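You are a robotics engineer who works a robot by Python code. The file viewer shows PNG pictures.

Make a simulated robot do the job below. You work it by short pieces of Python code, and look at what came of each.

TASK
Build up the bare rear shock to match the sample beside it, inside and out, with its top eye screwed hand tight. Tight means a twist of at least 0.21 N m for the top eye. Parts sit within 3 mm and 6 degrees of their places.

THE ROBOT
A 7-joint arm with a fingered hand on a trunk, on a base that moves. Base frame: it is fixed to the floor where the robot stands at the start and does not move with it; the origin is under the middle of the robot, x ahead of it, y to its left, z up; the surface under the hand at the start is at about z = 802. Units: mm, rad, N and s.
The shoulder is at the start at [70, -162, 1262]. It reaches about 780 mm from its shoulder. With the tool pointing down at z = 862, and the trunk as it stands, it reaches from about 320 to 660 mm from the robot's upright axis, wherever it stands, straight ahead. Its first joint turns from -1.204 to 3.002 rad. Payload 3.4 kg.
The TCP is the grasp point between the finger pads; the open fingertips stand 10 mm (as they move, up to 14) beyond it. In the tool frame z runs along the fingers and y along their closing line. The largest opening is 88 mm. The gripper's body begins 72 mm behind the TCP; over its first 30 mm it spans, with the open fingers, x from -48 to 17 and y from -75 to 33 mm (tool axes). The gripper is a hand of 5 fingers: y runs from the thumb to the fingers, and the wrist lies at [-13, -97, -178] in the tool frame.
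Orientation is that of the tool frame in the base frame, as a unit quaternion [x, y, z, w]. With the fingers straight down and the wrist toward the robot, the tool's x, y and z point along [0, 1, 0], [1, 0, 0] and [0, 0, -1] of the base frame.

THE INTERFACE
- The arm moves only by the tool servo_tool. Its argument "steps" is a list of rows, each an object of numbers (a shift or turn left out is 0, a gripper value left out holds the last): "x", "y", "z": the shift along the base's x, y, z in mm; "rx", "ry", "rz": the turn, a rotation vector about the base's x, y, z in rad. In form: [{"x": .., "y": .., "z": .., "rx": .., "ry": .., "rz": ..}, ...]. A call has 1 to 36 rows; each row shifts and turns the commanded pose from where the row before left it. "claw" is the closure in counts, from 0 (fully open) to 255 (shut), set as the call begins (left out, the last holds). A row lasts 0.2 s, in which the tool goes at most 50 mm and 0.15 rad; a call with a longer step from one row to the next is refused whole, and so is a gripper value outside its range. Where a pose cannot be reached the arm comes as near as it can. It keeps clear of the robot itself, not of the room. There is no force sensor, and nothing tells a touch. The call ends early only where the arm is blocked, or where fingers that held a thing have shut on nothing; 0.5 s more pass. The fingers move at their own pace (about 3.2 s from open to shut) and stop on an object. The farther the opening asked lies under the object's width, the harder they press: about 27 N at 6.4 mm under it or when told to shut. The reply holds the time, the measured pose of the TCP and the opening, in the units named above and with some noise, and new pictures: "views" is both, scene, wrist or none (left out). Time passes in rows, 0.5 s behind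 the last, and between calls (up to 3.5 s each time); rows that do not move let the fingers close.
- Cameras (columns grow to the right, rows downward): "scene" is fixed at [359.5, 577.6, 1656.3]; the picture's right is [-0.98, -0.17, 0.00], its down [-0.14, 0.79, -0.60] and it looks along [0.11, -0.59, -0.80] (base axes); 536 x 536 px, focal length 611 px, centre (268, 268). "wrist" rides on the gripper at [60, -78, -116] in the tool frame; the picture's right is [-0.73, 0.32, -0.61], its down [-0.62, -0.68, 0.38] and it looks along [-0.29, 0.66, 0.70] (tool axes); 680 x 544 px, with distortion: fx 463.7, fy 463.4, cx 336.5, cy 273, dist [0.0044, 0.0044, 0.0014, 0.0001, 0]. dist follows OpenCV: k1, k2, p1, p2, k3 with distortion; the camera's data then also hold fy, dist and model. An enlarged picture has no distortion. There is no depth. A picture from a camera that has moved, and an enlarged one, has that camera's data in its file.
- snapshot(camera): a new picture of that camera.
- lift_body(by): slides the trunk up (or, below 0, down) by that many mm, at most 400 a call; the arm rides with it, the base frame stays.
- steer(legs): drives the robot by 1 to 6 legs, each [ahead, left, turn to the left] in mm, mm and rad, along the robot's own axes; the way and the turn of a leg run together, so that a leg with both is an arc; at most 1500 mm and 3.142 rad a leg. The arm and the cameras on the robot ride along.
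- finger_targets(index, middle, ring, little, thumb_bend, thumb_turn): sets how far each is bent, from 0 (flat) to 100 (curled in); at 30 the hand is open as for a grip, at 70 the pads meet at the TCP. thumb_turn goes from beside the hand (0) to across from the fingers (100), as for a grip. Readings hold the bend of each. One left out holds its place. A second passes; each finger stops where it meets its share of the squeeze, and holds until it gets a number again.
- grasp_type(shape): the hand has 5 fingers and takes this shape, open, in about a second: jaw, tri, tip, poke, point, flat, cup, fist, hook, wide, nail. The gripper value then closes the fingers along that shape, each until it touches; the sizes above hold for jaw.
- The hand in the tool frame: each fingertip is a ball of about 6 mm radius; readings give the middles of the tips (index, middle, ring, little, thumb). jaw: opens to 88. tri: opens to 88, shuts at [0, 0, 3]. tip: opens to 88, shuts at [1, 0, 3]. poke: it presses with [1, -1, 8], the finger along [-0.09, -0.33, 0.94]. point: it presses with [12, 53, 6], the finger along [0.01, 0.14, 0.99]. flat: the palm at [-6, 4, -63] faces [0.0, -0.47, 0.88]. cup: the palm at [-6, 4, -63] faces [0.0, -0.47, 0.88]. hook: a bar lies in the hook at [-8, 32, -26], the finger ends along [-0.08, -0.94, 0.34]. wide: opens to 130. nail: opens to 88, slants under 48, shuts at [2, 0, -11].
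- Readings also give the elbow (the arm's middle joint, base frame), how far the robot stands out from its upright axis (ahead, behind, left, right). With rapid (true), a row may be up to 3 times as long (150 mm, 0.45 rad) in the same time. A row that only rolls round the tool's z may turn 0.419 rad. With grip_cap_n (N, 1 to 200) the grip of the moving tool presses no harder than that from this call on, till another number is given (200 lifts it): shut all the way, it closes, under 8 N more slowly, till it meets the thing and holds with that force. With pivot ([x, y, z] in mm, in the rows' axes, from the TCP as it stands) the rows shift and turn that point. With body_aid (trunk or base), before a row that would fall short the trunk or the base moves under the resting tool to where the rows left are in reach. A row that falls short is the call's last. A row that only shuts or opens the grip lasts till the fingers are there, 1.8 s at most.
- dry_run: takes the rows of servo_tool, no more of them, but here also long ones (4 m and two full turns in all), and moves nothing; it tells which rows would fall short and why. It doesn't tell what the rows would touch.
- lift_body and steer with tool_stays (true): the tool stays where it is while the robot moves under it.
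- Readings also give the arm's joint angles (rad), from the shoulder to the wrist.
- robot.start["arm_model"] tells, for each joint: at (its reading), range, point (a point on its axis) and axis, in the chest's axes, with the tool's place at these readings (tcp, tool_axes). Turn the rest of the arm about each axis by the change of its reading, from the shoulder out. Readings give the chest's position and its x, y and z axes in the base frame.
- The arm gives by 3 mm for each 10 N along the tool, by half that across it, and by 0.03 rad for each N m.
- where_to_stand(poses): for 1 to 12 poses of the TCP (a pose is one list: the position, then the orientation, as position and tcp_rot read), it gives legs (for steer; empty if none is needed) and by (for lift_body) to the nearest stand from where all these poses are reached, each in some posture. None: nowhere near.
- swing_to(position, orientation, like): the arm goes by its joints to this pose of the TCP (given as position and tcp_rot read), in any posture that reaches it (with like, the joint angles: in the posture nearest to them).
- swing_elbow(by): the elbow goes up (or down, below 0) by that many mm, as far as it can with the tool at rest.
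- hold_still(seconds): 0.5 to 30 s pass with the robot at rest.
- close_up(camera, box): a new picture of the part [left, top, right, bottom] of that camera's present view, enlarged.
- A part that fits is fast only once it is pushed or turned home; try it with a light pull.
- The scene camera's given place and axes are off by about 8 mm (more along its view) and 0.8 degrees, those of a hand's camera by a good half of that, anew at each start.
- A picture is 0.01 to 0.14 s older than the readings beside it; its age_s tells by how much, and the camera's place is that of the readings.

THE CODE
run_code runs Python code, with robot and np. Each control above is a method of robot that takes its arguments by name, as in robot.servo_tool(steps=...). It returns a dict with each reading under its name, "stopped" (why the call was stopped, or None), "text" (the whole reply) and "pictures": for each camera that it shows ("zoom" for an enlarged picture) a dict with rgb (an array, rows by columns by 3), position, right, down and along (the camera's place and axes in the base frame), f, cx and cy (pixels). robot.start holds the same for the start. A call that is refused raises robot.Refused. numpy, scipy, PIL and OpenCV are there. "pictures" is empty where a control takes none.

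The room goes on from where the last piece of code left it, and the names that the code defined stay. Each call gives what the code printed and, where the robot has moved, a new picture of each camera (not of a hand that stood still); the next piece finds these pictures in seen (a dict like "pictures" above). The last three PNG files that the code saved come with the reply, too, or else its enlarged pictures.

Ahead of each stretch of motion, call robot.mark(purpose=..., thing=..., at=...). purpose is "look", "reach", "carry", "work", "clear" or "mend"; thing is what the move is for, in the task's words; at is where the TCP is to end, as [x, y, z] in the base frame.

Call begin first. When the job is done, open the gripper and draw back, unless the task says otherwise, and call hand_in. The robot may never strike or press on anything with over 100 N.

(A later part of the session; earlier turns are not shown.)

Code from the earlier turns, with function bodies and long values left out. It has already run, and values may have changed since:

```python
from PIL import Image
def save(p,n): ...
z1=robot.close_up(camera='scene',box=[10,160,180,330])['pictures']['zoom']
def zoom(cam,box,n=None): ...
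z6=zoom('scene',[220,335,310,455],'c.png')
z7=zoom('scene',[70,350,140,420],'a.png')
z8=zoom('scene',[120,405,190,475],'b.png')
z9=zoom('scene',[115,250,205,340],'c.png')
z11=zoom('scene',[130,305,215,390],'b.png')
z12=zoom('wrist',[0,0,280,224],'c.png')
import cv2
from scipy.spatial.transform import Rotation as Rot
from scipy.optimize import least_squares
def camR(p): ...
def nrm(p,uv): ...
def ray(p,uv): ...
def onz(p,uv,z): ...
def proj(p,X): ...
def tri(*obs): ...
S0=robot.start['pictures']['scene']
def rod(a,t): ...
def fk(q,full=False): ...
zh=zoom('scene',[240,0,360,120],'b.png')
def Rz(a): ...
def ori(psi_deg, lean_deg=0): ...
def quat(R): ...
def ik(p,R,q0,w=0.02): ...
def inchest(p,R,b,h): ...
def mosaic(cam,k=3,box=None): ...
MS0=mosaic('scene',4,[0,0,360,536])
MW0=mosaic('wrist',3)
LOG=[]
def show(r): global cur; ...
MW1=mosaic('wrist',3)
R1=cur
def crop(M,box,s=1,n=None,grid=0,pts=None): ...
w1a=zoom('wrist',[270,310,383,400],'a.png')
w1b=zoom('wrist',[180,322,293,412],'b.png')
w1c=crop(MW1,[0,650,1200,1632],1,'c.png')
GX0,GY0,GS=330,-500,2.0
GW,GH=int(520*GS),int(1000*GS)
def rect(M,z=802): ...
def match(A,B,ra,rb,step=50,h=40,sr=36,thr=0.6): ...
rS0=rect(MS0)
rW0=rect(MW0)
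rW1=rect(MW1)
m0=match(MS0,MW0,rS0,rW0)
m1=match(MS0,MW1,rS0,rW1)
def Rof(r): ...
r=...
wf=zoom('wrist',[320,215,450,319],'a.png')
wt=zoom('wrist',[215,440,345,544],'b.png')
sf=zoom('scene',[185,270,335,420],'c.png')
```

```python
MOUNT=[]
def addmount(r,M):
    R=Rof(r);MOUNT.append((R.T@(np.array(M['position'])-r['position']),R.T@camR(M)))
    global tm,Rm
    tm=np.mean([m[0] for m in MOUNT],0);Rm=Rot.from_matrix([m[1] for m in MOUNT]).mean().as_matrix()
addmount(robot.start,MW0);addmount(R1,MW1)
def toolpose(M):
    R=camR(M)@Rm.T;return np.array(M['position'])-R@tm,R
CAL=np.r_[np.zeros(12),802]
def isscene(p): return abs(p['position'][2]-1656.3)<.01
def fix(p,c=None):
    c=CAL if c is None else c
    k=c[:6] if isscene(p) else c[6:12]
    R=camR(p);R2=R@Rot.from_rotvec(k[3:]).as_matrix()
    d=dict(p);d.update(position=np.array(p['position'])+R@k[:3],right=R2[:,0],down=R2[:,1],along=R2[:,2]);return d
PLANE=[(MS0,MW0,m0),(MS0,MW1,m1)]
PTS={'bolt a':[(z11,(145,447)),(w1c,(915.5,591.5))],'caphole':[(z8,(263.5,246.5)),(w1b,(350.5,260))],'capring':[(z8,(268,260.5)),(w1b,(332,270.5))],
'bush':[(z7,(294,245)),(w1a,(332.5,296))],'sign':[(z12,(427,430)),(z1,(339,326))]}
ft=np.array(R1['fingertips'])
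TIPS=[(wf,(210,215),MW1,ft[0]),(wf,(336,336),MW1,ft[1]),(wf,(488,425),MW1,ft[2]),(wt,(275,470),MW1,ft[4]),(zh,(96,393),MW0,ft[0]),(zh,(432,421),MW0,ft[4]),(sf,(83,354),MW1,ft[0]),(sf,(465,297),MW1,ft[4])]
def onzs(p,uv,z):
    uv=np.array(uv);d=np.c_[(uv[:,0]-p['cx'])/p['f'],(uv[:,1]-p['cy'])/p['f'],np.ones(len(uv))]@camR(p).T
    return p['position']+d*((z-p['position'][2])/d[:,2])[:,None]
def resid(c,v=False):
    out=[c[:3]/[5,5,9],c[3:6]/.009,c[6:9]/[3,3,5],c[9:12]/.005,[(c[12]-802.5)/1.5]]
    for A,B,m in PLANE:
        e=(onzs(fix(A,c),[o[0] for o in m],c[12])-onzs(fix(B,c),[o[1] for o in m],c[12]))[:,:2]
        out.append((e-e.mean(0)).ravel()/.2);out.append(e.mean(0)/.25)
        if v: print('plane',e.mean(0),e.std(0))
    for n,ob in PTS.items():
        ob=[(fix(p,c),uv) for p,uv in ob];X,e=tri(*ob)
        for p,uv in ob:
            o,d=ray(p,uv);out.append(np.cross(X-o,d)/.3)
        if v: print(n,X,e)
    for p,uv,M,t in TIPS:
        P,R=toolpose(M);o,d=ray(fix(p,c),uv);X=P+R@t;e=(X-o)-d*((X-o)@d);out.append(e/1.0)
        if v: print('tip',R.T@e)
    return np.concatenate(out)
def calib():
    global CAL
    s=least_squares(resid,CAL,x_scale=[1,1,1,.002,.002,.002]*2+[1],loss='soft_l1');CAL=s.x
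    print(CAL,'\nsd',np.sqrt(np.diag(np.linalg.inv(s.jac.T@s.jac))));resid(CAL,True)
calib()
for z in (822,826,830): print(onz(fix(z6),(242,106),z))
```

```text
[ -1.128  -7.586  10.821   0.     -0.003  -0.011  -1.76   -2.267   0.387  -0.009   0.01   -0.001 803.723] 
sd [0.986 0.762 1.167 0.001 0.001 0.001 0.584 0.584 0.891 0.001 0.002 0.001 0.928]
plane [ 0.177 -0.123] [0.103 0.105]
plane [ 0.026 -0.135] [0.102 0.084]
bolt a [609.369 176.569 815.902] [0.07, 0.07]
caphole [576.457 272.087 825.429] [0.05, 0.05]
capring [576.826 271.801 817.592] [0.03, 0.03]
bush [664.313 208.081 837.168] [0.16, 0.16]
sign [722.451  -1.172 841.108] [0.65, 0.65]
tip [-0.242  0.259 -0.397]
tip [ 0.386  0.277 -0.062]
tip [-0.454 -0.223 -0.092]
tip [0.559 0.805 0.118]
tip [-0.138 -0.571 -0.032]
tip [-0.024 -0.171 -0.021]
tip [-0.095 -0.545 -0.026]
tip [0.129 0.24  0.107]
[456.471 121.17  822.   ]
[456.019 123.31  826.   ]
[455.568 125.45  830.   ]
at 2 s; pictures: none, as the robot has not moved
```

```python
from scipy.ndimage import gaussian_filter1d
from scipy.spatial.transform import Slerp
def now():
    p=robot.snapshot(camera='wrist')['pictures']['wrist'];return toolpose(p)
def plan(wps,v=35,w=0.12,start=None,blend=0.6,ease=2.0):
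    P0,R0=start or now()
    Ps=[np.array(P0,float)];Rs=[R0]
    for p,R in wps: Ps.append(np.array(p,float));Rs.append(Rs[-1] if R is None else R)
    T=[0]
    for i in range(1,len(Ps)): T.append(T[-1]+max(np.linalg.norm(Ps[i]-Ps[i-1])/v,Rot.from_matrix(Rs[i]@Rs[i-1].T).magnitude()/w,1e-3))
    n=int(np.ceil(T[-1]+ease*min(1,T[-1]/2)))
    tt=(np.arange(n)+.5);sp=np.minimum(1,np.minimum(tt,n-tt)/max(ease,1e-6));s=np.r_[0,np.cumsum(sp)];s=s/s[-1]*T[-1]
    dense=np.linspace(0,T[-1],801);D=np.array([np.interp(dense,T,np.array(Ps)[:,k]) for k in range(3)]).T
    if blend>0 and len(wps)>1:
        E=np.r_[2*D[0]-D[:0:-1],D,2*D[-1]-D[-2::-1]];D=gaussian_filter1d(E,blend/T[-1]*800,axis=0)[800:1601]
    P=np.array([np.interp(s,dense,D[:,k]) for k in range(3)]).T
    Q=Slerp(T,Rot.from_matrix(Rs))(np.clip(s,0,T[-1]))
    rows=[]
    for i in range(n):
        d=P[i+1]-P[i];r=(Q[i+1]*Q[i].inv()).as_rotvec()
        rows.append(dict(zip(('x','y','z','rx','ry','rz'),[round(float(a),3) for a in d]+[round(float(a),5) for a in r])))
    return rows
def servo(rows,**kw):
    global cur,PP,RR
    r=robot.servo_tool(steps=rows,views='wrist',**kw);cur=r
    addmount(r,r['pictures']['wrist']);PP,RR=toolpose(r['pictures']['wrist'])
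    LOG.append({k:v for k,v in r.items() if k not in('pictures','text')})
    print('t',r['clock'],'stopped',r['stopped'],'pos',r['position'],'cam-pos',PP,'gap',r['finger_gap'],'q',r['joint angles'],'chest z',r['chest position'][2])
    return r
def err(p,R): print('err',PP-np.array(p),Rot.from_matrix(RR@R.T).as_rotvec())
Rb=ori(35,27)
rows=plan([([456,123,1010],ori(33,22)),([456,123,885],Rb)])
print(len(rows));d=robot.dry_run(steps=rows);print(d['text'],d.keys())
```

```text
13
every row is in reach
fingertips at the last pose, as now bent (base frame): [[490.0, 159.0, 887.0], [498.0, 149.0, 879.0], [506.0, 138.0, 876.0], [515.0, 121.0, 884.0], [412.0, 98.0, 885.0]] dict_keys(['stopped', 'text', 'every row is in reach', 'fingertips at the last pose, as now bent (base frame)', 'pictures'])
at 2 s; pictures: scene, wrist
```

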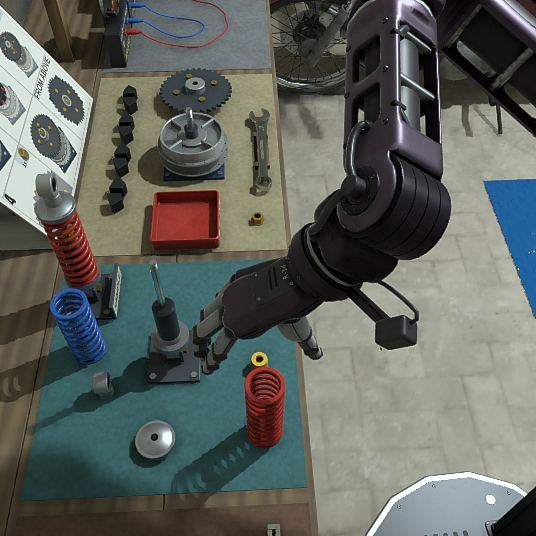

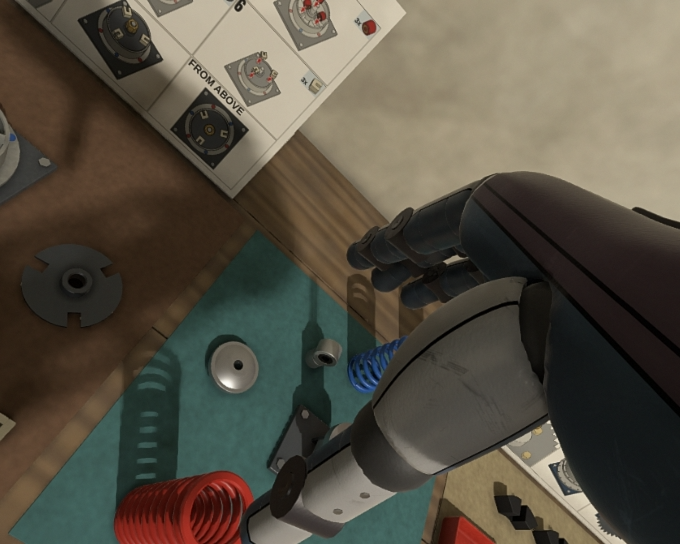

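```python
robot.mark(purpose='reach',thing='bump stop of the rear shock',at=[456,123,822])
r=robot.grasp_type(shape='tri');print(r['fingertips'],r['bend'])
r=servo(rows,claw=105);err([456,123,885],Rb);print(r['fingertips'],r['bend'],r['elbow'])
```

```text
[[6.5, 49.5, 1.2], [-6.9, 49.9, 2.6], [-21.0, -6.2, -43.3], [-31.6, -7.8, -47.7], [0.2, -50.1, 0.9]] [31.0, 30.0, 93.0, 93.0, 30.0, 97.0]
t 6.5 stopped None pos [455.1, 124.6, 885.7] cam-pos [454.116 125.465 886.36 ] gap 51.3 q [1.189, 1.279, -1.913, 1.609, 2.543, -0.328, -0.745] chest z 1261.5
err [-1.884  2.465  1.36 ] [ 0.001 -0.003 -0.003]
[[6.8, 31.6, 3.8], [-7.0, 33.0, 3.2], [-19.9, -6.6, -47.3], [-30.8, -6.4, -51.7], [-0.7, -31.2, 1.7]] [46.0, 47.0, 95.0, 96.0, 48.0, 100.0] [256.7, -113.9, 1211.2]
at 7 s; pictures: scene, wrist
```

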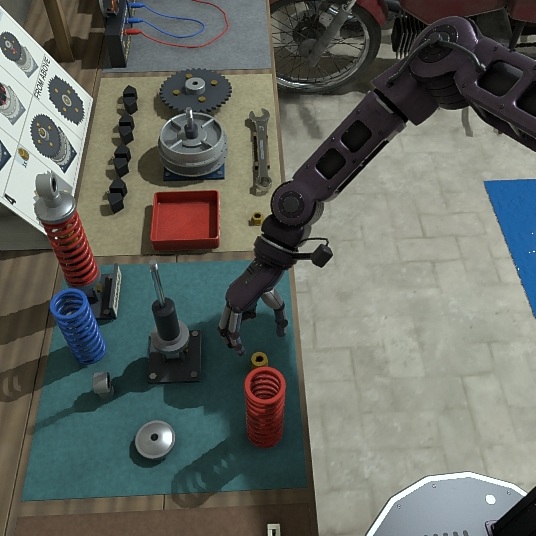

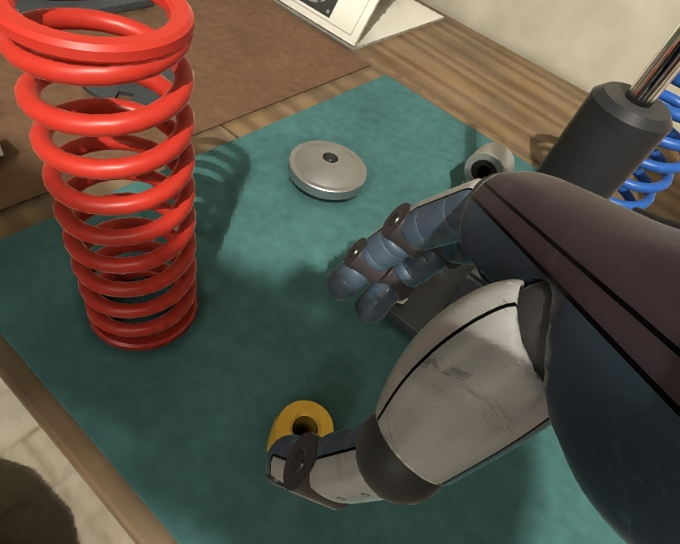

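```python
MW2=mosaic('wrist',3);R2=cur
print(toolpose(MW2)[0],toolpose(seen['wrist'])[0],[m[0] for m in MOUNT])
w2a=zoom('wrist',[245,385,358,475],'a.png')
w2b=zoom('wrist',[272,125,385,215],'b.png')
w2c=crop(MW2,[1300,50,2040,700],1.5,'c.png')
rW2=rect(fix(MW2),CAL[12])
```

```text
[454.116 125.465 886.36 ] [454.116 125.465 886.36 ] [array([  60.715,  -79.286, -115.729]), array([  59.858,  -78.723, -116.421]), array([  62.38 ,  -79.101, -116.378])]
at 7 s; pictures: a.png, b.png, c.png
```

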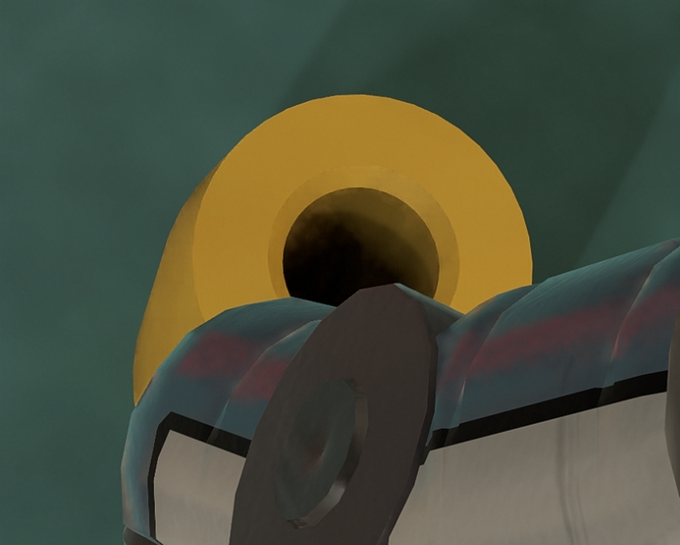

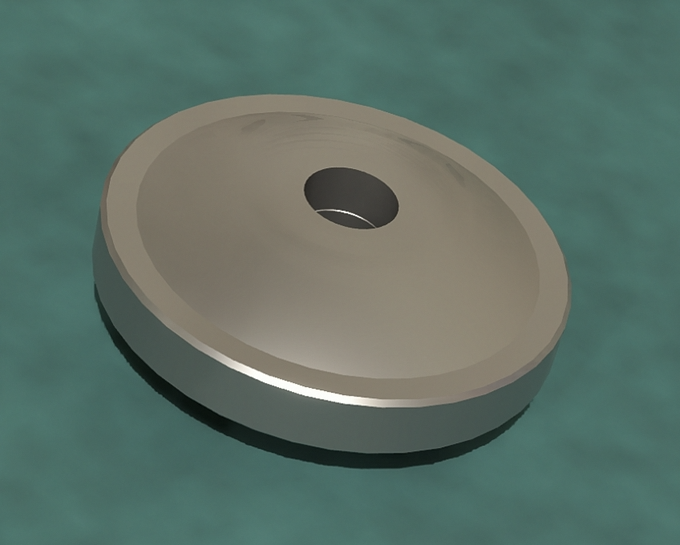

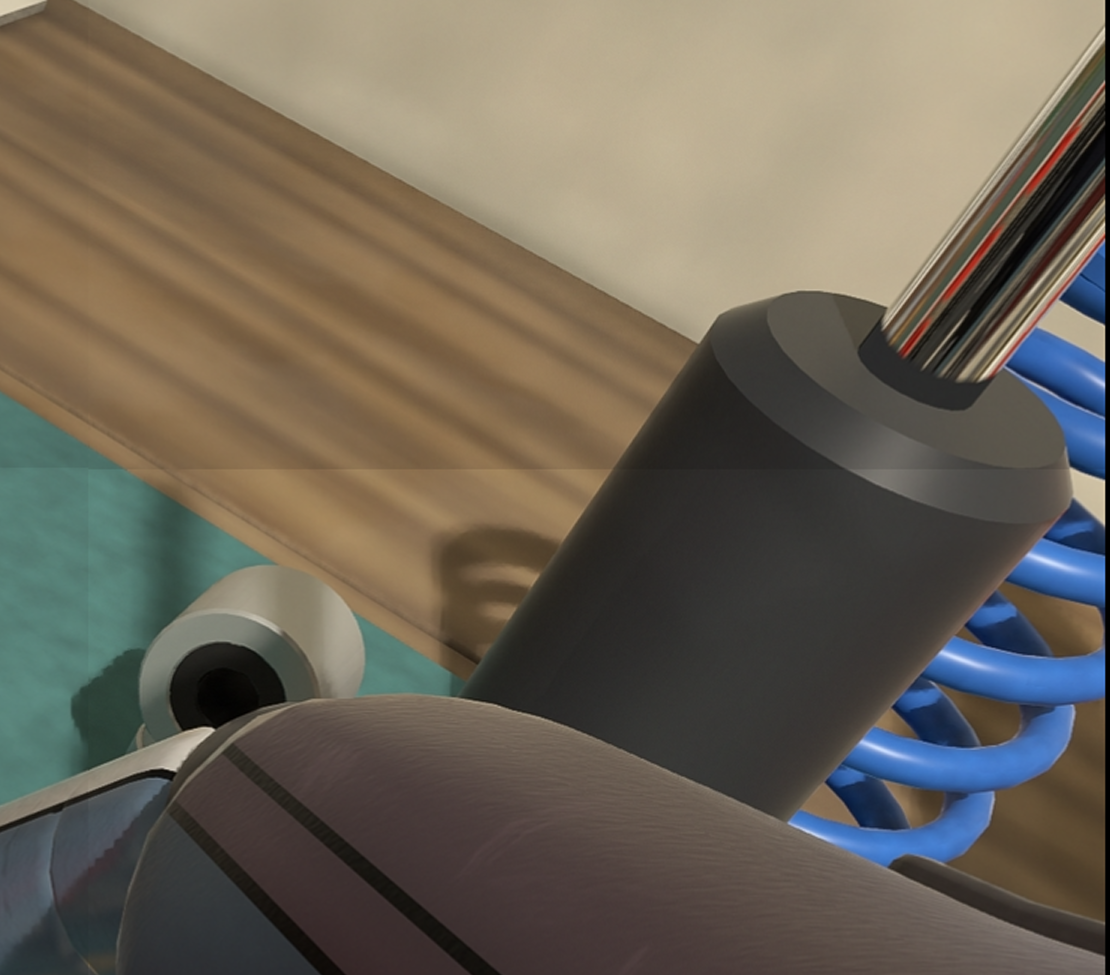

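```python
def addmount(r,M):
    R=Rof(r);MOUNT.append((R.T@(np.array(M['position'])-r['position']),R.T@camR(M)))
tm=np.array([60.3,-78.4,-116.1])
def newmatch(A,B):
    A2,B2=fix(A),fix(B)
    A2['position']=A2['position']-[0,0,CAL[12]-802];B2['position']=B2['position']-[0,0,CAL[12]-802]
    return match(A2,B2,rect(A2),rect(B2),step=36,h=32,sr=14,thr=.65)
m0=newmatch(MS0,MW0);m1=newmatch(MS0,MW1);m2=newmatch(MS0,MW2)
print(len(m0),len(m1),len(m2),np.mean([o[3] for o in m2],0))
PLANE=[(MS0,MW0,m0),(MS0,MW1,m1),(MS0,MW2,m2)]
PTS['caphole'].append((w2b,(351.5,198)));PTS['bush'].append((w2c,(227.5,693)))
PTS['bump']=[(z6,(242,106.5)),(w2a,(363,256))]
PTS['body']=[(z9,(284.5,327)),(w2c,(918,376))]
del PTS['sign']
calib()
```

```text
65 43 27 [-0.481  2.532  0.   ]
[  1.018  -8.16    9.793  -0.     -0.004  -0.011  -1.381  -2.122  -1.579  -0.007   0.009  -0.    806.189] 
sd [0.654 0.596 0.662 0.    0.001 0.001 0.383 0.465 0.436 0.001 0.001 0.001 0.516]
plane [-0.052  0.319] [0.134 0.09 ]
plane [-0.041 -0.092] [0.099 0.131]
plane [ 0.262 -0.23 ] [0.072 0.174]
bolt a [607.501 177.743 818.347] [0.04, 0.04]
caphole [574.524 273.054 828.045] [0.08, 0.11, 0.04]
capring [574.93  272.757 820.182] [0.01, 0.01]
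bush [662.025 209.401 840.322] [0.25, 0.24, 0.25]
bump [454.224 125.463 829.977] [0.02, 0.02]
body [586.07  134.979 954.145] [0.17, 0.17]
tip [-0.27  -0.127  0.006]
tip [ 0.45  -0.071  0.348]
tip [-0.307 -0.534  0.361]
tip [0.838 1.172 0.183]
tip [0.228 0.151 0.264]
tip [0.322 0.638 0.39 ]
tip [-0.208  0.507 -0.135]
tip [-0.01   1.471  0.221]
at 7 s; pictures: none, as the robot has not moved
```

```python
s2f=zoom('scene',[212,288,302,378]);w2f=zoom('wrist',[310,245,423,335]);w2t=zoom('wrist',[250,420,363,510])
ft2=np.array(R2['fingertips'])
def circ(c,r,ax=(0,0,1),n=72):
    ax=np.array(ax,float);ax/=np.linalg.norm(ax);a=np.cross(ax,[1,0,0] if abs(ax[0])<.9 else [0,1,0]);a/=np.linalg.norm(a);b=np.cross(ax,a)
    t=np.linspace(0,2*np.pi,n,endpoint=False);return np.array(c)+r*(np.outer(np.cos(t),a)+np.outer(np.sin(t),b))
def over(p,curves,n,balls=(),fx=True,gam=1):
    q=fix(p) if fx else p;im=np.ascontiguousarray((255*(p['rgb']/255.)**gam).astype(np.uint8))
    curves=list(curves)+[circ(b,5.5,b-q['position'],36) for b in balls]+[np.array([b]) for b in balls]
    for i,c in enumerate(curves):
        for u in proj(q,c):
            if abs(u).max()<5000: cv2.circle(im,(int(round(u[0]*16)),int(round(u[1]*16))),16,[(0,255,0),(255,0,255),(0,255,255),(255,255,0)][i%4],-1,cv2.LINE_AA,4)
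    if n: Image.fromarray(im).save(n)
    return im
P,R=toolpose(MW2);bl=[P+R@ft2[i] for i in (0,1,4)]
for p,n in((s2f,'a.png'),(w2f,'b.png'),(w2t,'c.png')): over(p,[circ([454.2,125.5,830],12)],n,bl,gam=.7)
for L in [robot.start,R1,R2]:
    p,R=fk(np.array(L['joint angles']));C=np.array(L['chest axes']).T;print(C@p+L['chest position'],L['position'])
```

```text
[ 445.257 -102.852 1153.25 ] [445.3, -104.4, 1153.8]
[ 416.347  297.715 1152.68 ] [416.9, 297.1, 1152.0]
[454.023 126.833 885.518] [455.1, 124.6, 885.7]
at 7 s; pictures: a.png, b.png, c.png
```

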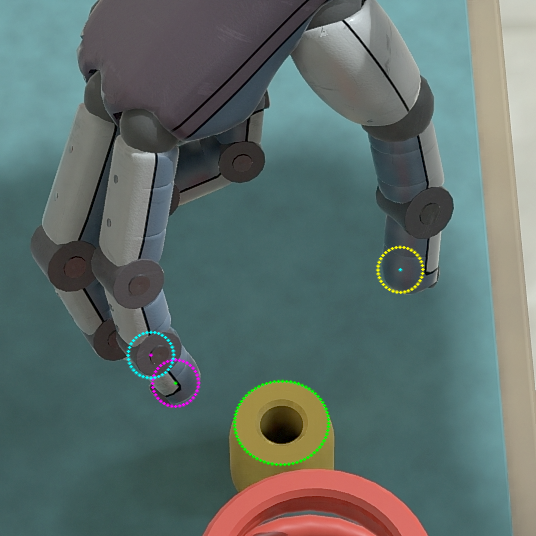

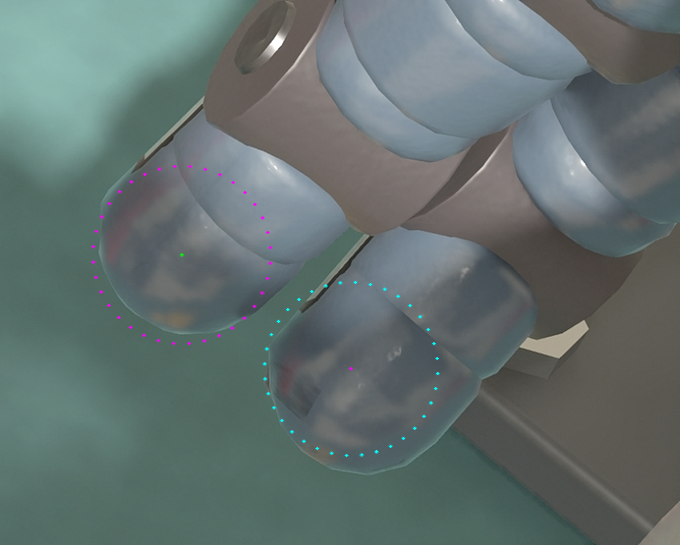

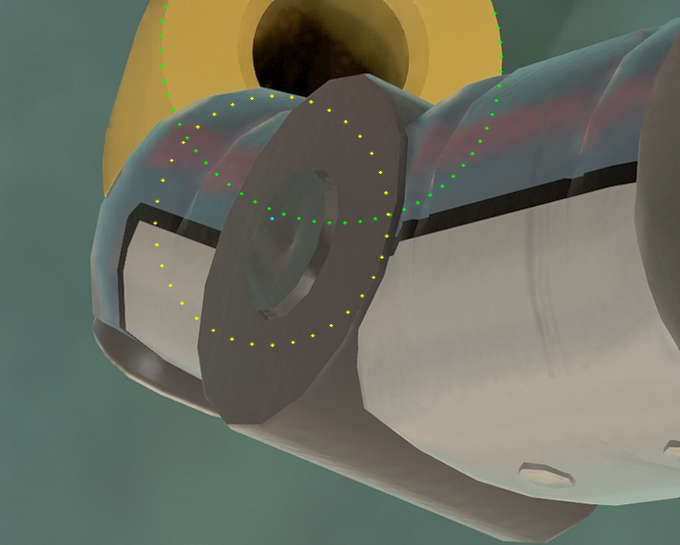

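```python
tgt=np.array([454.3,125.3,818])-Rb@[0,0,3]
robot.mark(purpose='reach',thing='bump stop of the rear shock',at=tgt.round(1).tolist())
r=servo(plan([(tgt,Rb)],v=22));err(tgt,Rb)
if np.linalg.norm(PP-tgt)<2.2:
    r=servo([{}],claw=255,grip_cap_n=14);err(tgt,Rb);print(r['fingertips'],r['bend'])
s3=zoom('scene',[212,310,302,400],'a.png');w3=zoom('wrist',[250,290,420,426],'b.png')
print([m[0] for m in MOUNT])
```

```text
t 8.0 stopped None pos [455.1, 123.7, 820.8] cam-pos [453.549 125.047 821.174] gap 51.3 q [0.777, 1.15, -1.534, 1.391, 2.557, -0.386, -0.89] chest z 1261.2
err [-1.532  0.862  0.501] [0.    0.002 0.003]
t 10.7 stopped None pos [455.2, 123.7, 821.3] cam-pos [453.741 124.991 821.716] gap 0.0 q [0.778, 1.152, -1.536, 1.395, 2.555, -0.384, -0.887] chest z 1261.2
err [-1.341  0.807  1.043] [-0.001  0.001  0.002]
[[7.9, 2.5, 3.1], [-7.0, 2.3, 3.3], [-19.9, -6.6, -47.3], [-30.8, -6.4, -51.7], [0.4, -4.8, 2.8]] [71.0, 71.0, 96.0, 96.0, 70.0, 100.0]
[array([  60.715,  -79.286, -115.729]), array([  59.858,  -78.723, -116.421]), array([  62.38 ,  -79.101, -116.378]), array([  62.003,  -79.032, -115.561]), array([  61.945,  -78.939, -115.675])]
at 11 s; pictures: scene, wrist, a.png, b.png
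```

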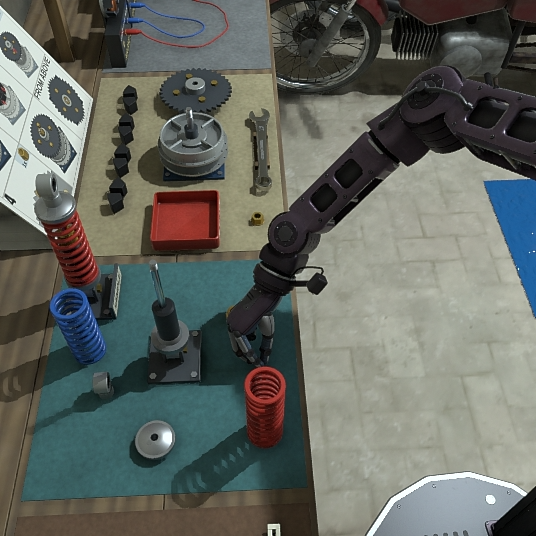

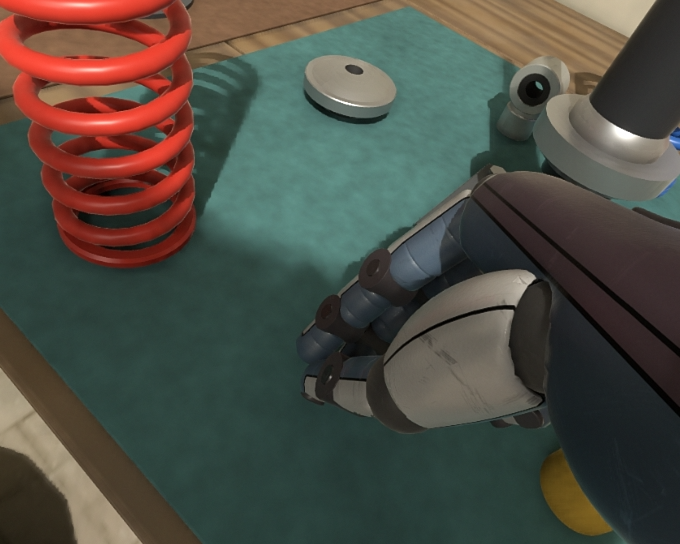

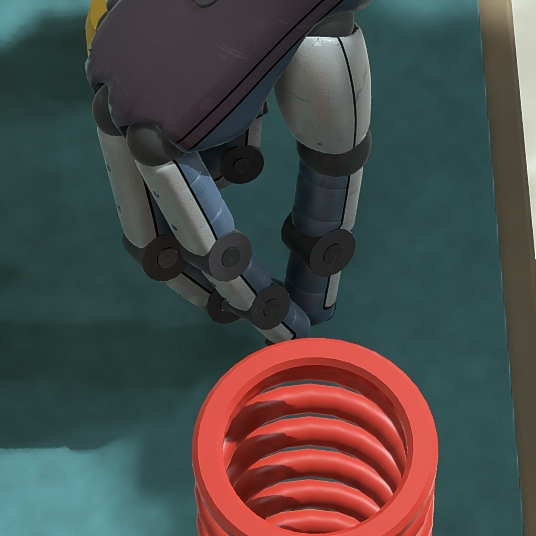

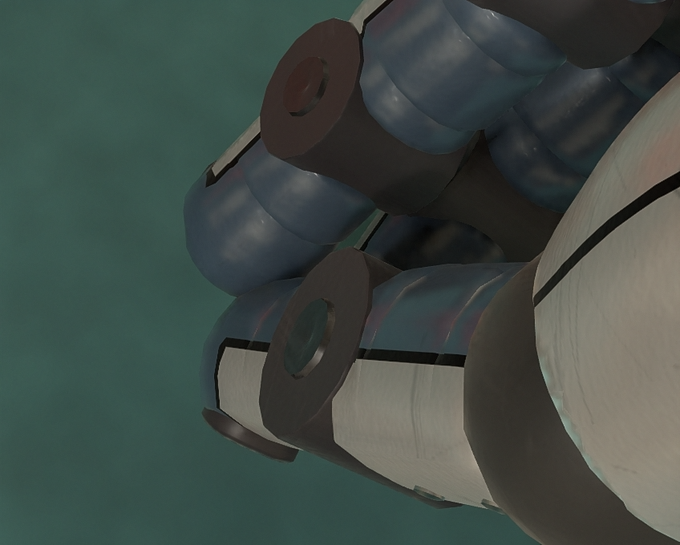

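```python
MW3=mosaic('wrist',3);R3=cur
s3b=zoom('scene',[190,270,280,360],'a.png');w3b=zoom('wrist',[510,420,665,544],'b.png')
w3c=crop(MW3,[1400,0,2040,640],1.5,'c.png')
print(onz(fix(S0),(234,313),817),onz(fix(seen['wrist']),(585,490),817))
print(cur['text'])
```

```text
[512.225  43.81  817.   ] [502.52   49.585 817.   ]
clock: 10.7
position: [455.2, 123.7, 821.3]
tcp_rot: [0.449, 0.862, 0.107, -0.207]
finger_gap: 0.0
shape: tri
bend: [71.0, 71.0, 96.0, 96.0, 70.0, 100.0]
fingertips: [[7.9, 2.5, 3.1], [-7.0, 2.3, 3.3], [-19.9, -6.6, -47.3], [-30.8, -6.4, -51.7], [0.4, -4.8, 2.8]]
joint angles: [0.778, 1.152, -1.536, 1.395, 2.555, -0.384, -0.887]
elbow: [257.2, -92.4, 1154.2]
joints allow a turn about the tool's z of: [0.175, -0.873]
trunk travel left (down, up): [-748.0, 192.0]
robot x, y, heading: [-40.0, 266.4, 0.301]
stands out: [479.0, 261.0, 261.0, 496.0]
chest position: [-37.9, 265.7, 1261.2]
chest axes: [[0.9555, 0.2951, -0.0004], [-0.2951, 0.9555, 0.0023], [0.001, -0.0021, 1.0]]
at 11 s; pictures: a.png, b.png, c.png
```

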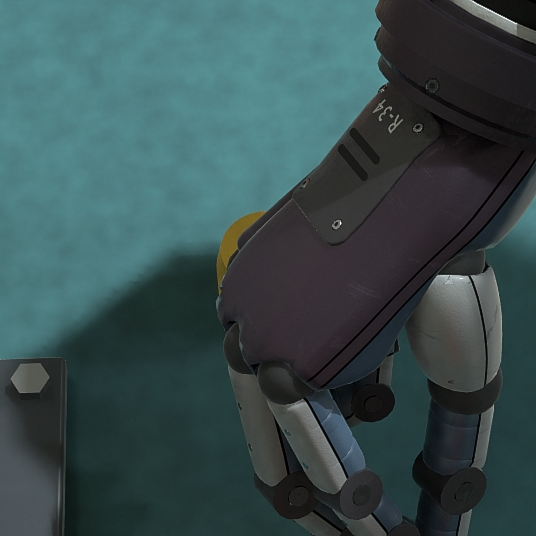

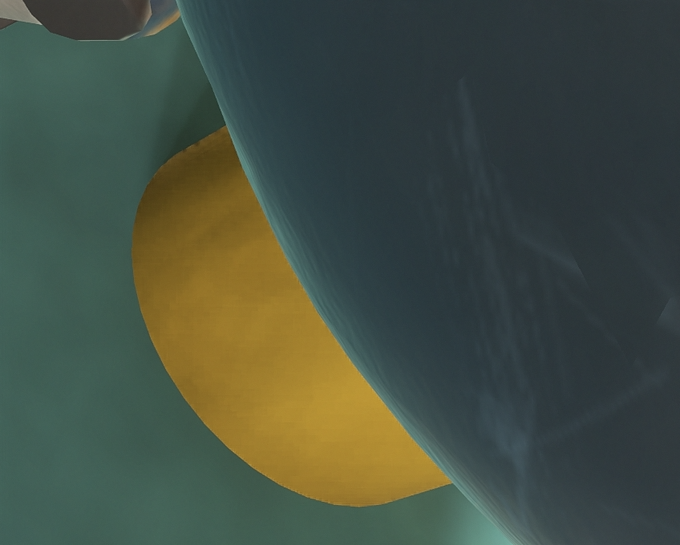

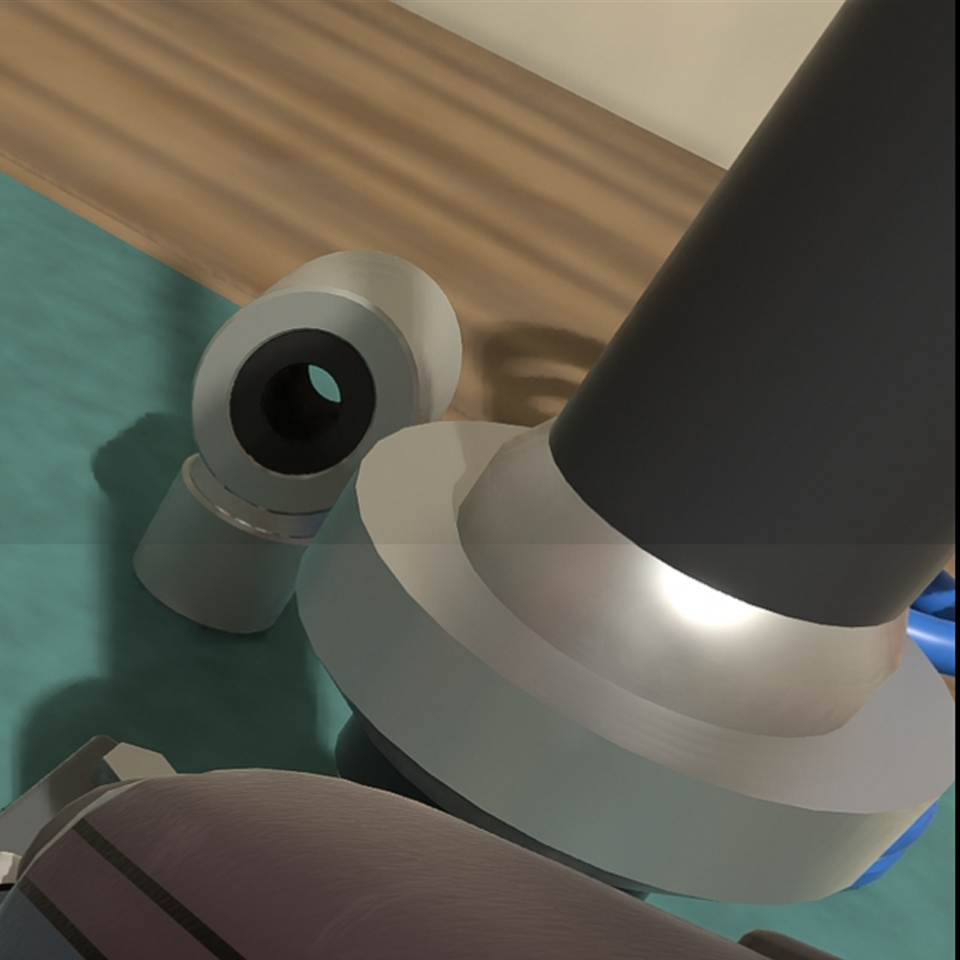

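```python
Rv=ori(30)
robot.mark(purpose='mend',thing='bump stop of the rear shock',at=[505,47,821])
rows=plan([([460,116,868],ori(34,21)),([505,47,885],Rv)],v=25,w=.1)
print(len(rows),robot.dry_run(steps=rows)['text'])
r=servo(rows,claw=115);err([505,47,885],Rv);print(r['fingertips'],MOUNT[-1][0])
s4=zoom('scene',[190,270,280,360],'a.png');w4=zoom('wrist',[180,345,320,457],'b.png')
```

```text
8 every row is in reach
fingertips at the last pose, as now bent (base frame): [[504.0, 55.0, 880.0], [512.0, 42.0, 880.0], [512.0, 26.0, 930.0], [516.0, 17.0, 935.0], [502.0, 44.0, 880.0]]
t 13.4 stopped None pos [505.7, 46.9, 883.7] cam-pos [504.697  45.193 884.364] gap 48.3 q [1.229, 1.33, -1.883, 1.646, 1.107, -0.318, 0.422] chest z 1262.0
err [-0.303 -1.807 -0.636] [ 0.001  0.005 -0.002]
[[7.7, 30.0, 4.7], [-6.9, 30.9, 2.9], [-21.7, -5.8, -45.7], [-30.8, -6.4, -51.7], [0.4, -31.3, 2.8]] [  59.104  -80.26  -116.777]
at 13 s; pictures: scene, wrist, a.png, b.png
```

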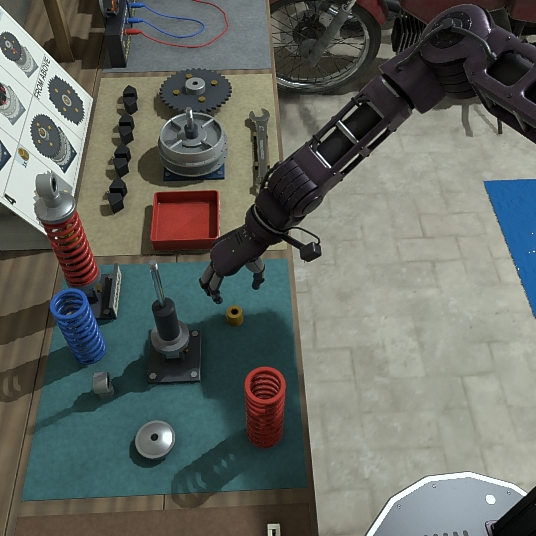

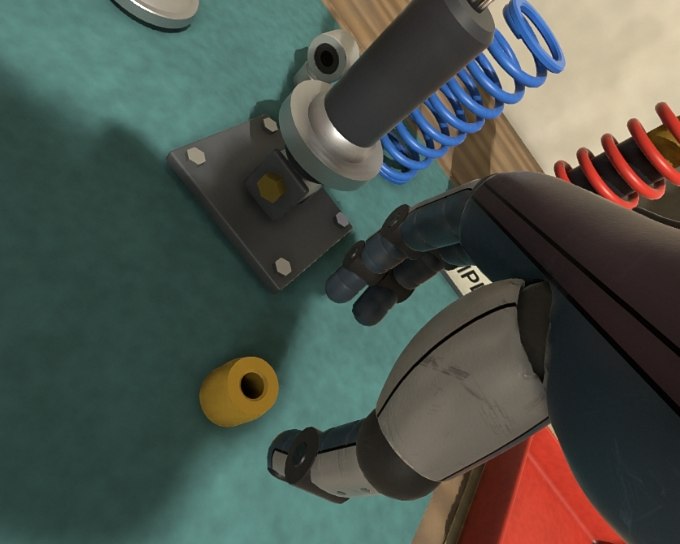

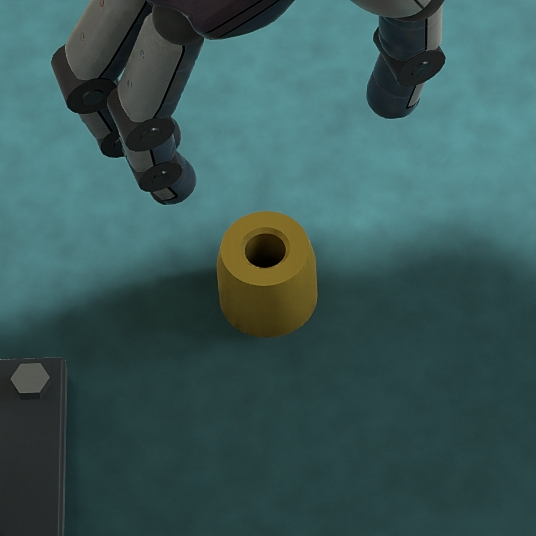

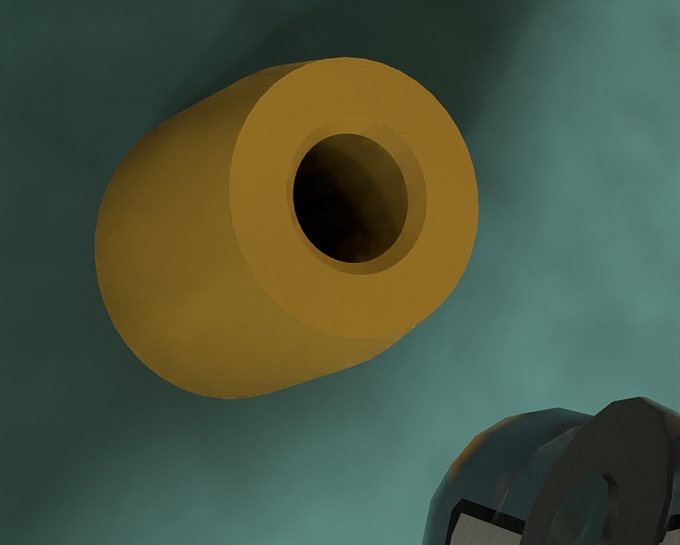

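```python
MW4=mosaic('wrist',3);R4=cur
w4c=crop(MW4,[450,0,1550,950],1,'a.png')
s4f=zoom('scene',[185,235,275,325],'b.png')
m3=newmatch(MS0,MW3);m4=newmatch(MS0,MW4);print(len(m3),len(m4))
for m in (m3,m4):
    if len(m): print(np.mean([o[3] for o in m],0),np.std([o[3] for o in m],0))
X,e=tri((fix(s4),(265.5,248)),(fix(w4),(356,196.5)));print(X,e)
a=over(w4,[circ(X,12),circ(X-[0,0,8],13.5),circ(X-[0,0,17],13.5),circ(X-[0,0,25],12)],None,gam=.7)
b=over(s4,[circ(X,12),circ(X-[0,0,8],13.5),circ(X-[0,0,17],13.5),circ(X-[0,0,25],12)],None,gam=.7)
Image.fromarray(np.hstack([a[:536],b])).save('c.png')
```

```text
31 18
[-2.874 -2.427  0.   ] [0.761 0.361 0.   ]
[-2.268 -1.026  0.   ] [0.36  0.437 0.   ]
[509.5    48.16  827.585] [0.56, 0.56]
at 13 s; pictures: a.png, b.png, c.png
```

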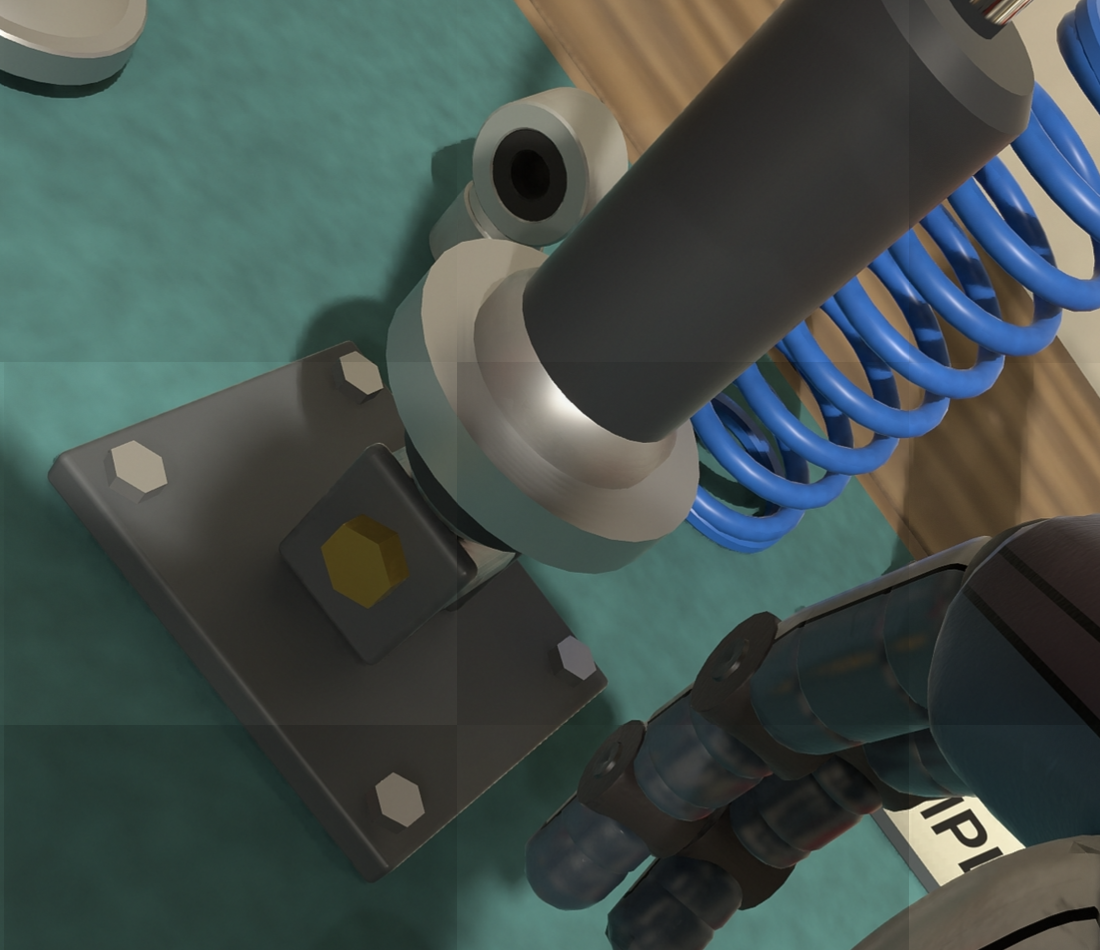

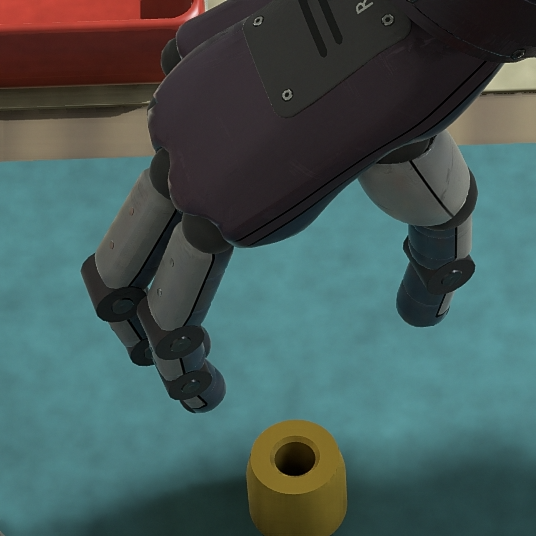

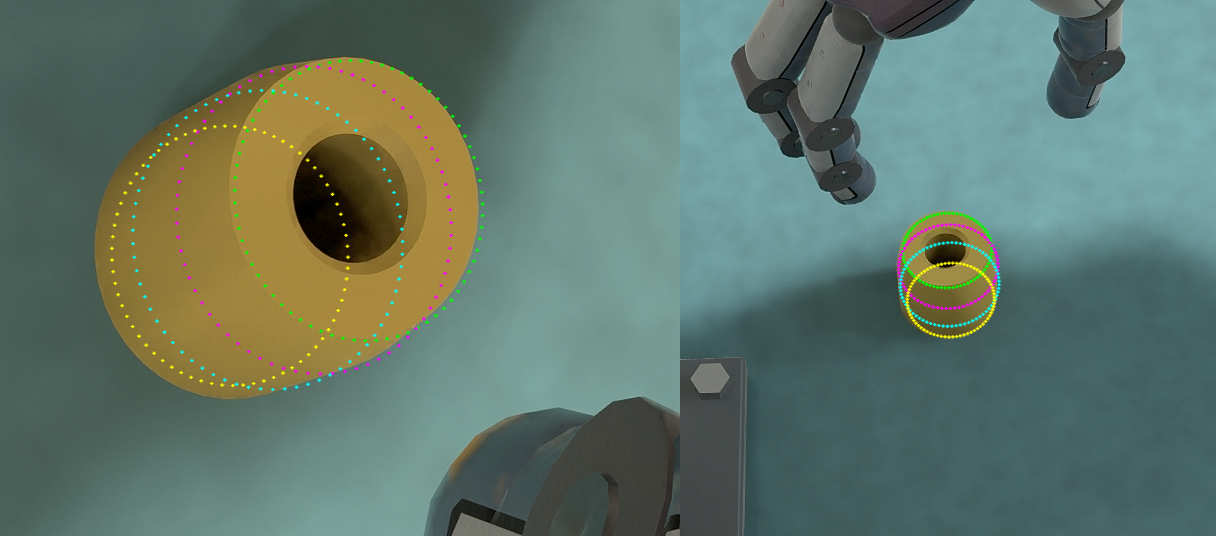

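```python
VIEWS=[MW0,MW1,MW2,MW3,MW4];READS=[robot.start,R1,R2,R3,R4]
def vkey(p): return tuple(np.round(p['position'],1))
def fix(p,c=None,own=True):
    c=CAL if c is None else c
    R=camR(p);o=np.array(p['position'],float)
    if isscene(p): k=c[:6]
    else:
        k=c[6:12];ks=[vkey(v) for v in VIEWS]
        if own and vkey(p) in ks:
            i=ks.index(vkey(p));e=c[13+6*i:19+6*i]
            if len(e)==6:
                P=toolpose(p)[0];dR=Rot.from_rotvec(e[3:]).as_matrix();o=P+e[:3]+dR@(o-P);R=dR@R
    R2=R@Rot.from_rotvec(k[3:]).as_matrix()
    d=dict(p);d.update(position=o+R@k[:3],right=R2[:,0],down=R2[:,1],along=R2[:,2]);return d
def truepose(M,c=None):
    c=CAL if c is None else c;P,R=toolpose(M);ks=[vkey(v) for v in VIEWS]
    if vkey(M) in ks:
        i=ks.index(vkey(M));e=c[13+6*i:19+6*i];return P+e[:3],Rot.from_rotvec(e[3:]).as_matrix()@R
    return P,R
def rays(p,uv):
    uv=np.array(uv);d=np.c_[(uv[:,0]-p['cx'])/p['f'],(uv[:,1]-p['cy'])/p['f'],np.ones(len(uv))]@camR(p).T
    return d/np.linalg.norm(d,axis=1)[:,None]
SP,SR=0.8,.002
def resid(c,v=False):
    out=[c[:3]/[5,5,9],c[3:6]/.009,c[6:9]/[3,3,5],c[9:12]/.006,[(c[12]-802.5)/1.5]]
    out.append((c[13:].reshape(-1,6)/([SP]*3+[SR]*3)).ravel())
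    for A,B,m in PLANE:
        X=onzs(fix(A,c),[o[0] for o in m],c[12]);b=fix(B,c);d=rays(b,[o[1] for o in m]);e=np.cross(X-b['position'],d)
        out.append(e.ravel()/.2)
        if v: print('plane',e.mean(0),e.std(0))
    for n,ob in PTS.items():
        ob=[(fix(p,c),uv) for p,uv in ob];X,e=tri(*ob)
        for p,uv in ob:
            o,d=ray(p,uv);out.append(np.cross(X-o,d)/.2)
        if v: print(n,X,e)
    for p,uv,M,t in TIPS:
        P,R=truepose(M,c);o,d=ray(fix(p,c),uv);X=P+R@t;e=(X-o)-d*((X-o)@d);out.append(e/0.8)
        if v: print('tip',R.T@e)
    return np.concatenate(out)
def calib(v=True):
    global CAL
    CAL=np.r_[CAL,np.zeros(13+6*len(VIEWS)-len(CAL))]
    s=least_squares(resid,CAL,x_scale=[1,1,1,.002,.002,.002]*2+[1]+[1,1,1,.002,.002,.002]*len(VIEWS),loss='soft_l1',f_scale=2,max_nfev=15);CAL=s.x
    print(CAL[:13],'\nsd',np.sqrt(np.diag(np.linalg.inv(s.jac.T@s.jac)))[:13],s.cost)
    for i,(M,r) in enumerate(zip(VIEWS,READS)):
        P,R=toolpose(M);print(i,CAL[13+6*i:16+6*i],CAL[16+6*i:19+6*i]*1000,'reading-cam',r['position']-P,Rot.from_matrix(Rof(r)@R.T).as_rotvec()*1000)
    if v: resid(CAL,True)
PLANE+=[(MS0,MW3,m3),(MS0,MW4,m4)]
PTS['bolt a'].append((w4c,(361,373)));PTS['bolt b']=[(z11,(404,436)),(w4c,(138.5,466.5))];PTS['bolt c']=[(z11,(409.5,180)),(w4c,(400,799.5))]
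PTS['bolt d']=[(z12,(38.5,411)),(w4c,(576,657.5))]
PTS['bush']+=[(w3c,(303,401.5)),(w4c,(529.5,174))];PTS['bump2']=[(s4,(265.5,248)),(w4,(356,196.5))]
ft4=np.array(R4['fingertips'])
TIPS+=[(w4c,(579,857),MW4,ft4[0]),(s4f,(203,390),MW4,ft4[0]),(s4f,(421,302),MW4,ft4[4]),(w2f,(185,245),MW2,ft2[0]),(w2f,(360,382),MW2,ft2[1]),(s2f,(177,381),MW2,ft2[0]),(s2f,(406,267),MW2,ft2[4])]
calib()
```

```text
[ -0.318  -7.163  10.55   -0.     -0.002  -0.012  -1.59   -1.84   -0.308  -0.007   0.008  -0.    804.031] 
sd [1.2   0.813 1.595 0.001 0.001 0.002 0.343 0.399 0.501 0.001 0.002 0.002 0.688] 62.379057713179705
0 [-0.156  0.294 -0.187] [-0.939  1.304  1.202] reading-cam [ 0.913 -0.389  0.374] [ 0.549 -0.473 -0.452]
1 [-0.503  0.175 -0.144] [-0.234  0.97  -0.204] reading-cam [-0.088  0.448 -0.51 ] [-0.544  2.252 -0.081]
2 [-0.303 -0.682 -0.796] [ 0.851  0.721 -1.355] reading-cam [ 1.837 -0.973 -1.036] [ 0.506 -1.942 -0.355]
3 [0.245 0.18  0.419] [-0.089 -0.346 -0.862] reading-cam [ 1.459 -1.291 -0.416] [-0.774  0.216 -2.167]
4 [0.717 0.143 0.218] [-0.151 -1.453  0.107] reading-cam [ 1.003  1.707 -0.664] [-2.486  0.117  0.345]
plane [-0.004  0.001 -0.002] [0.08  0.06  0.044]
plane [ 0.001 -0.003  0.003] [0.095 0.069 0.055]
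plane [-0.007  0.01  -0.001] [0.068 0.038 0.075]
plane [ 0.003 -0.002  0.004] [0.053 0.053 0.107]
plane [ 0.024 -0.003  0.021] [0.129 0.082 0.097]
bolt a [607.982 177.214 815.392] [0.1, 0.13, 0.04]
caphole [574.726 272.934 825.899] [0.14, 0.09, 0.09]
capring [575.122 272.623 817.863] [0.02, 0.02]
bush [662.604 209.006 837.623] [0.35, 0.19, 0.5, 0.28, 0.09]
bump [454.227 125.292 828.09 ] [0.07, 0.07]
body [586.531 134.659 951.907] [0.14, 0.14]
bolt b [547.67  162.724 815.45 ] [0.06, 0.06]
bolt c [564.77   93.087 815.192] [0.1, 0.1]
bolt d [626.094 108.148 814.33 ] [0.36, 0.36]
bump2 [509.715  48.691 827.707] [0.05, 0.05]
tip [-0.304  0.181 -0.342]
tip [ 0.333  0.211 -0.024]
tip [-0.495 -0.277 -0.062]
tip [0.607 0.864 0.129]
tip [-0.249 -0.388 -0.229]
tip [-0.137  0.026 -0.185]
tip [-0.573 -0.432 -0.288]
tip [-0.25   0.381 -0.078]
tip [ 1.093 -1.563  1.955]
tip [0.606 0.053 0.414]
tip [ 0.184 -0.17   0.089]
tip [-0.251 -0.222  0.086]
tip [ 0.791  0.711 -0.189]
tip [-0.261 -0.233 -0.441]
tip [-0.498  0.77  -0.393]
at 13 s; pictures: none, as the robot has not moved
```

```python
TIPS=[t for t in TIPS if t[0] is not w4c]
tgt=np.array([509.4,48.6,820.0])
robot.mark(purpose='mend',thing='bump stop of the rear shock',at=tgt.tolist())
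r=servo(plan([(tgt,Rv)],v=22),claw=135,grip_cap_n=5);err(tgt,Rv)
s5=zoom('scene',[190,270,280,360],'a.png');w5=zoom('wrist',[250,290,420,426],'b.png')
```

```text
t 14.8 stopped None pos [511.7, 49.6, 819.0] cam-pos [511.692  49.313 819.432] gap 41.1 q [1.021, 1.183, -1.817, 1.442, 0.944, -0.176, 0.564] chest z 1262.0
err [ 2.292  0.713 -0.568] [-0.003 -0.004 -0.002]
at 15 s; pictures: scene, wrist, a.png, b.png
```

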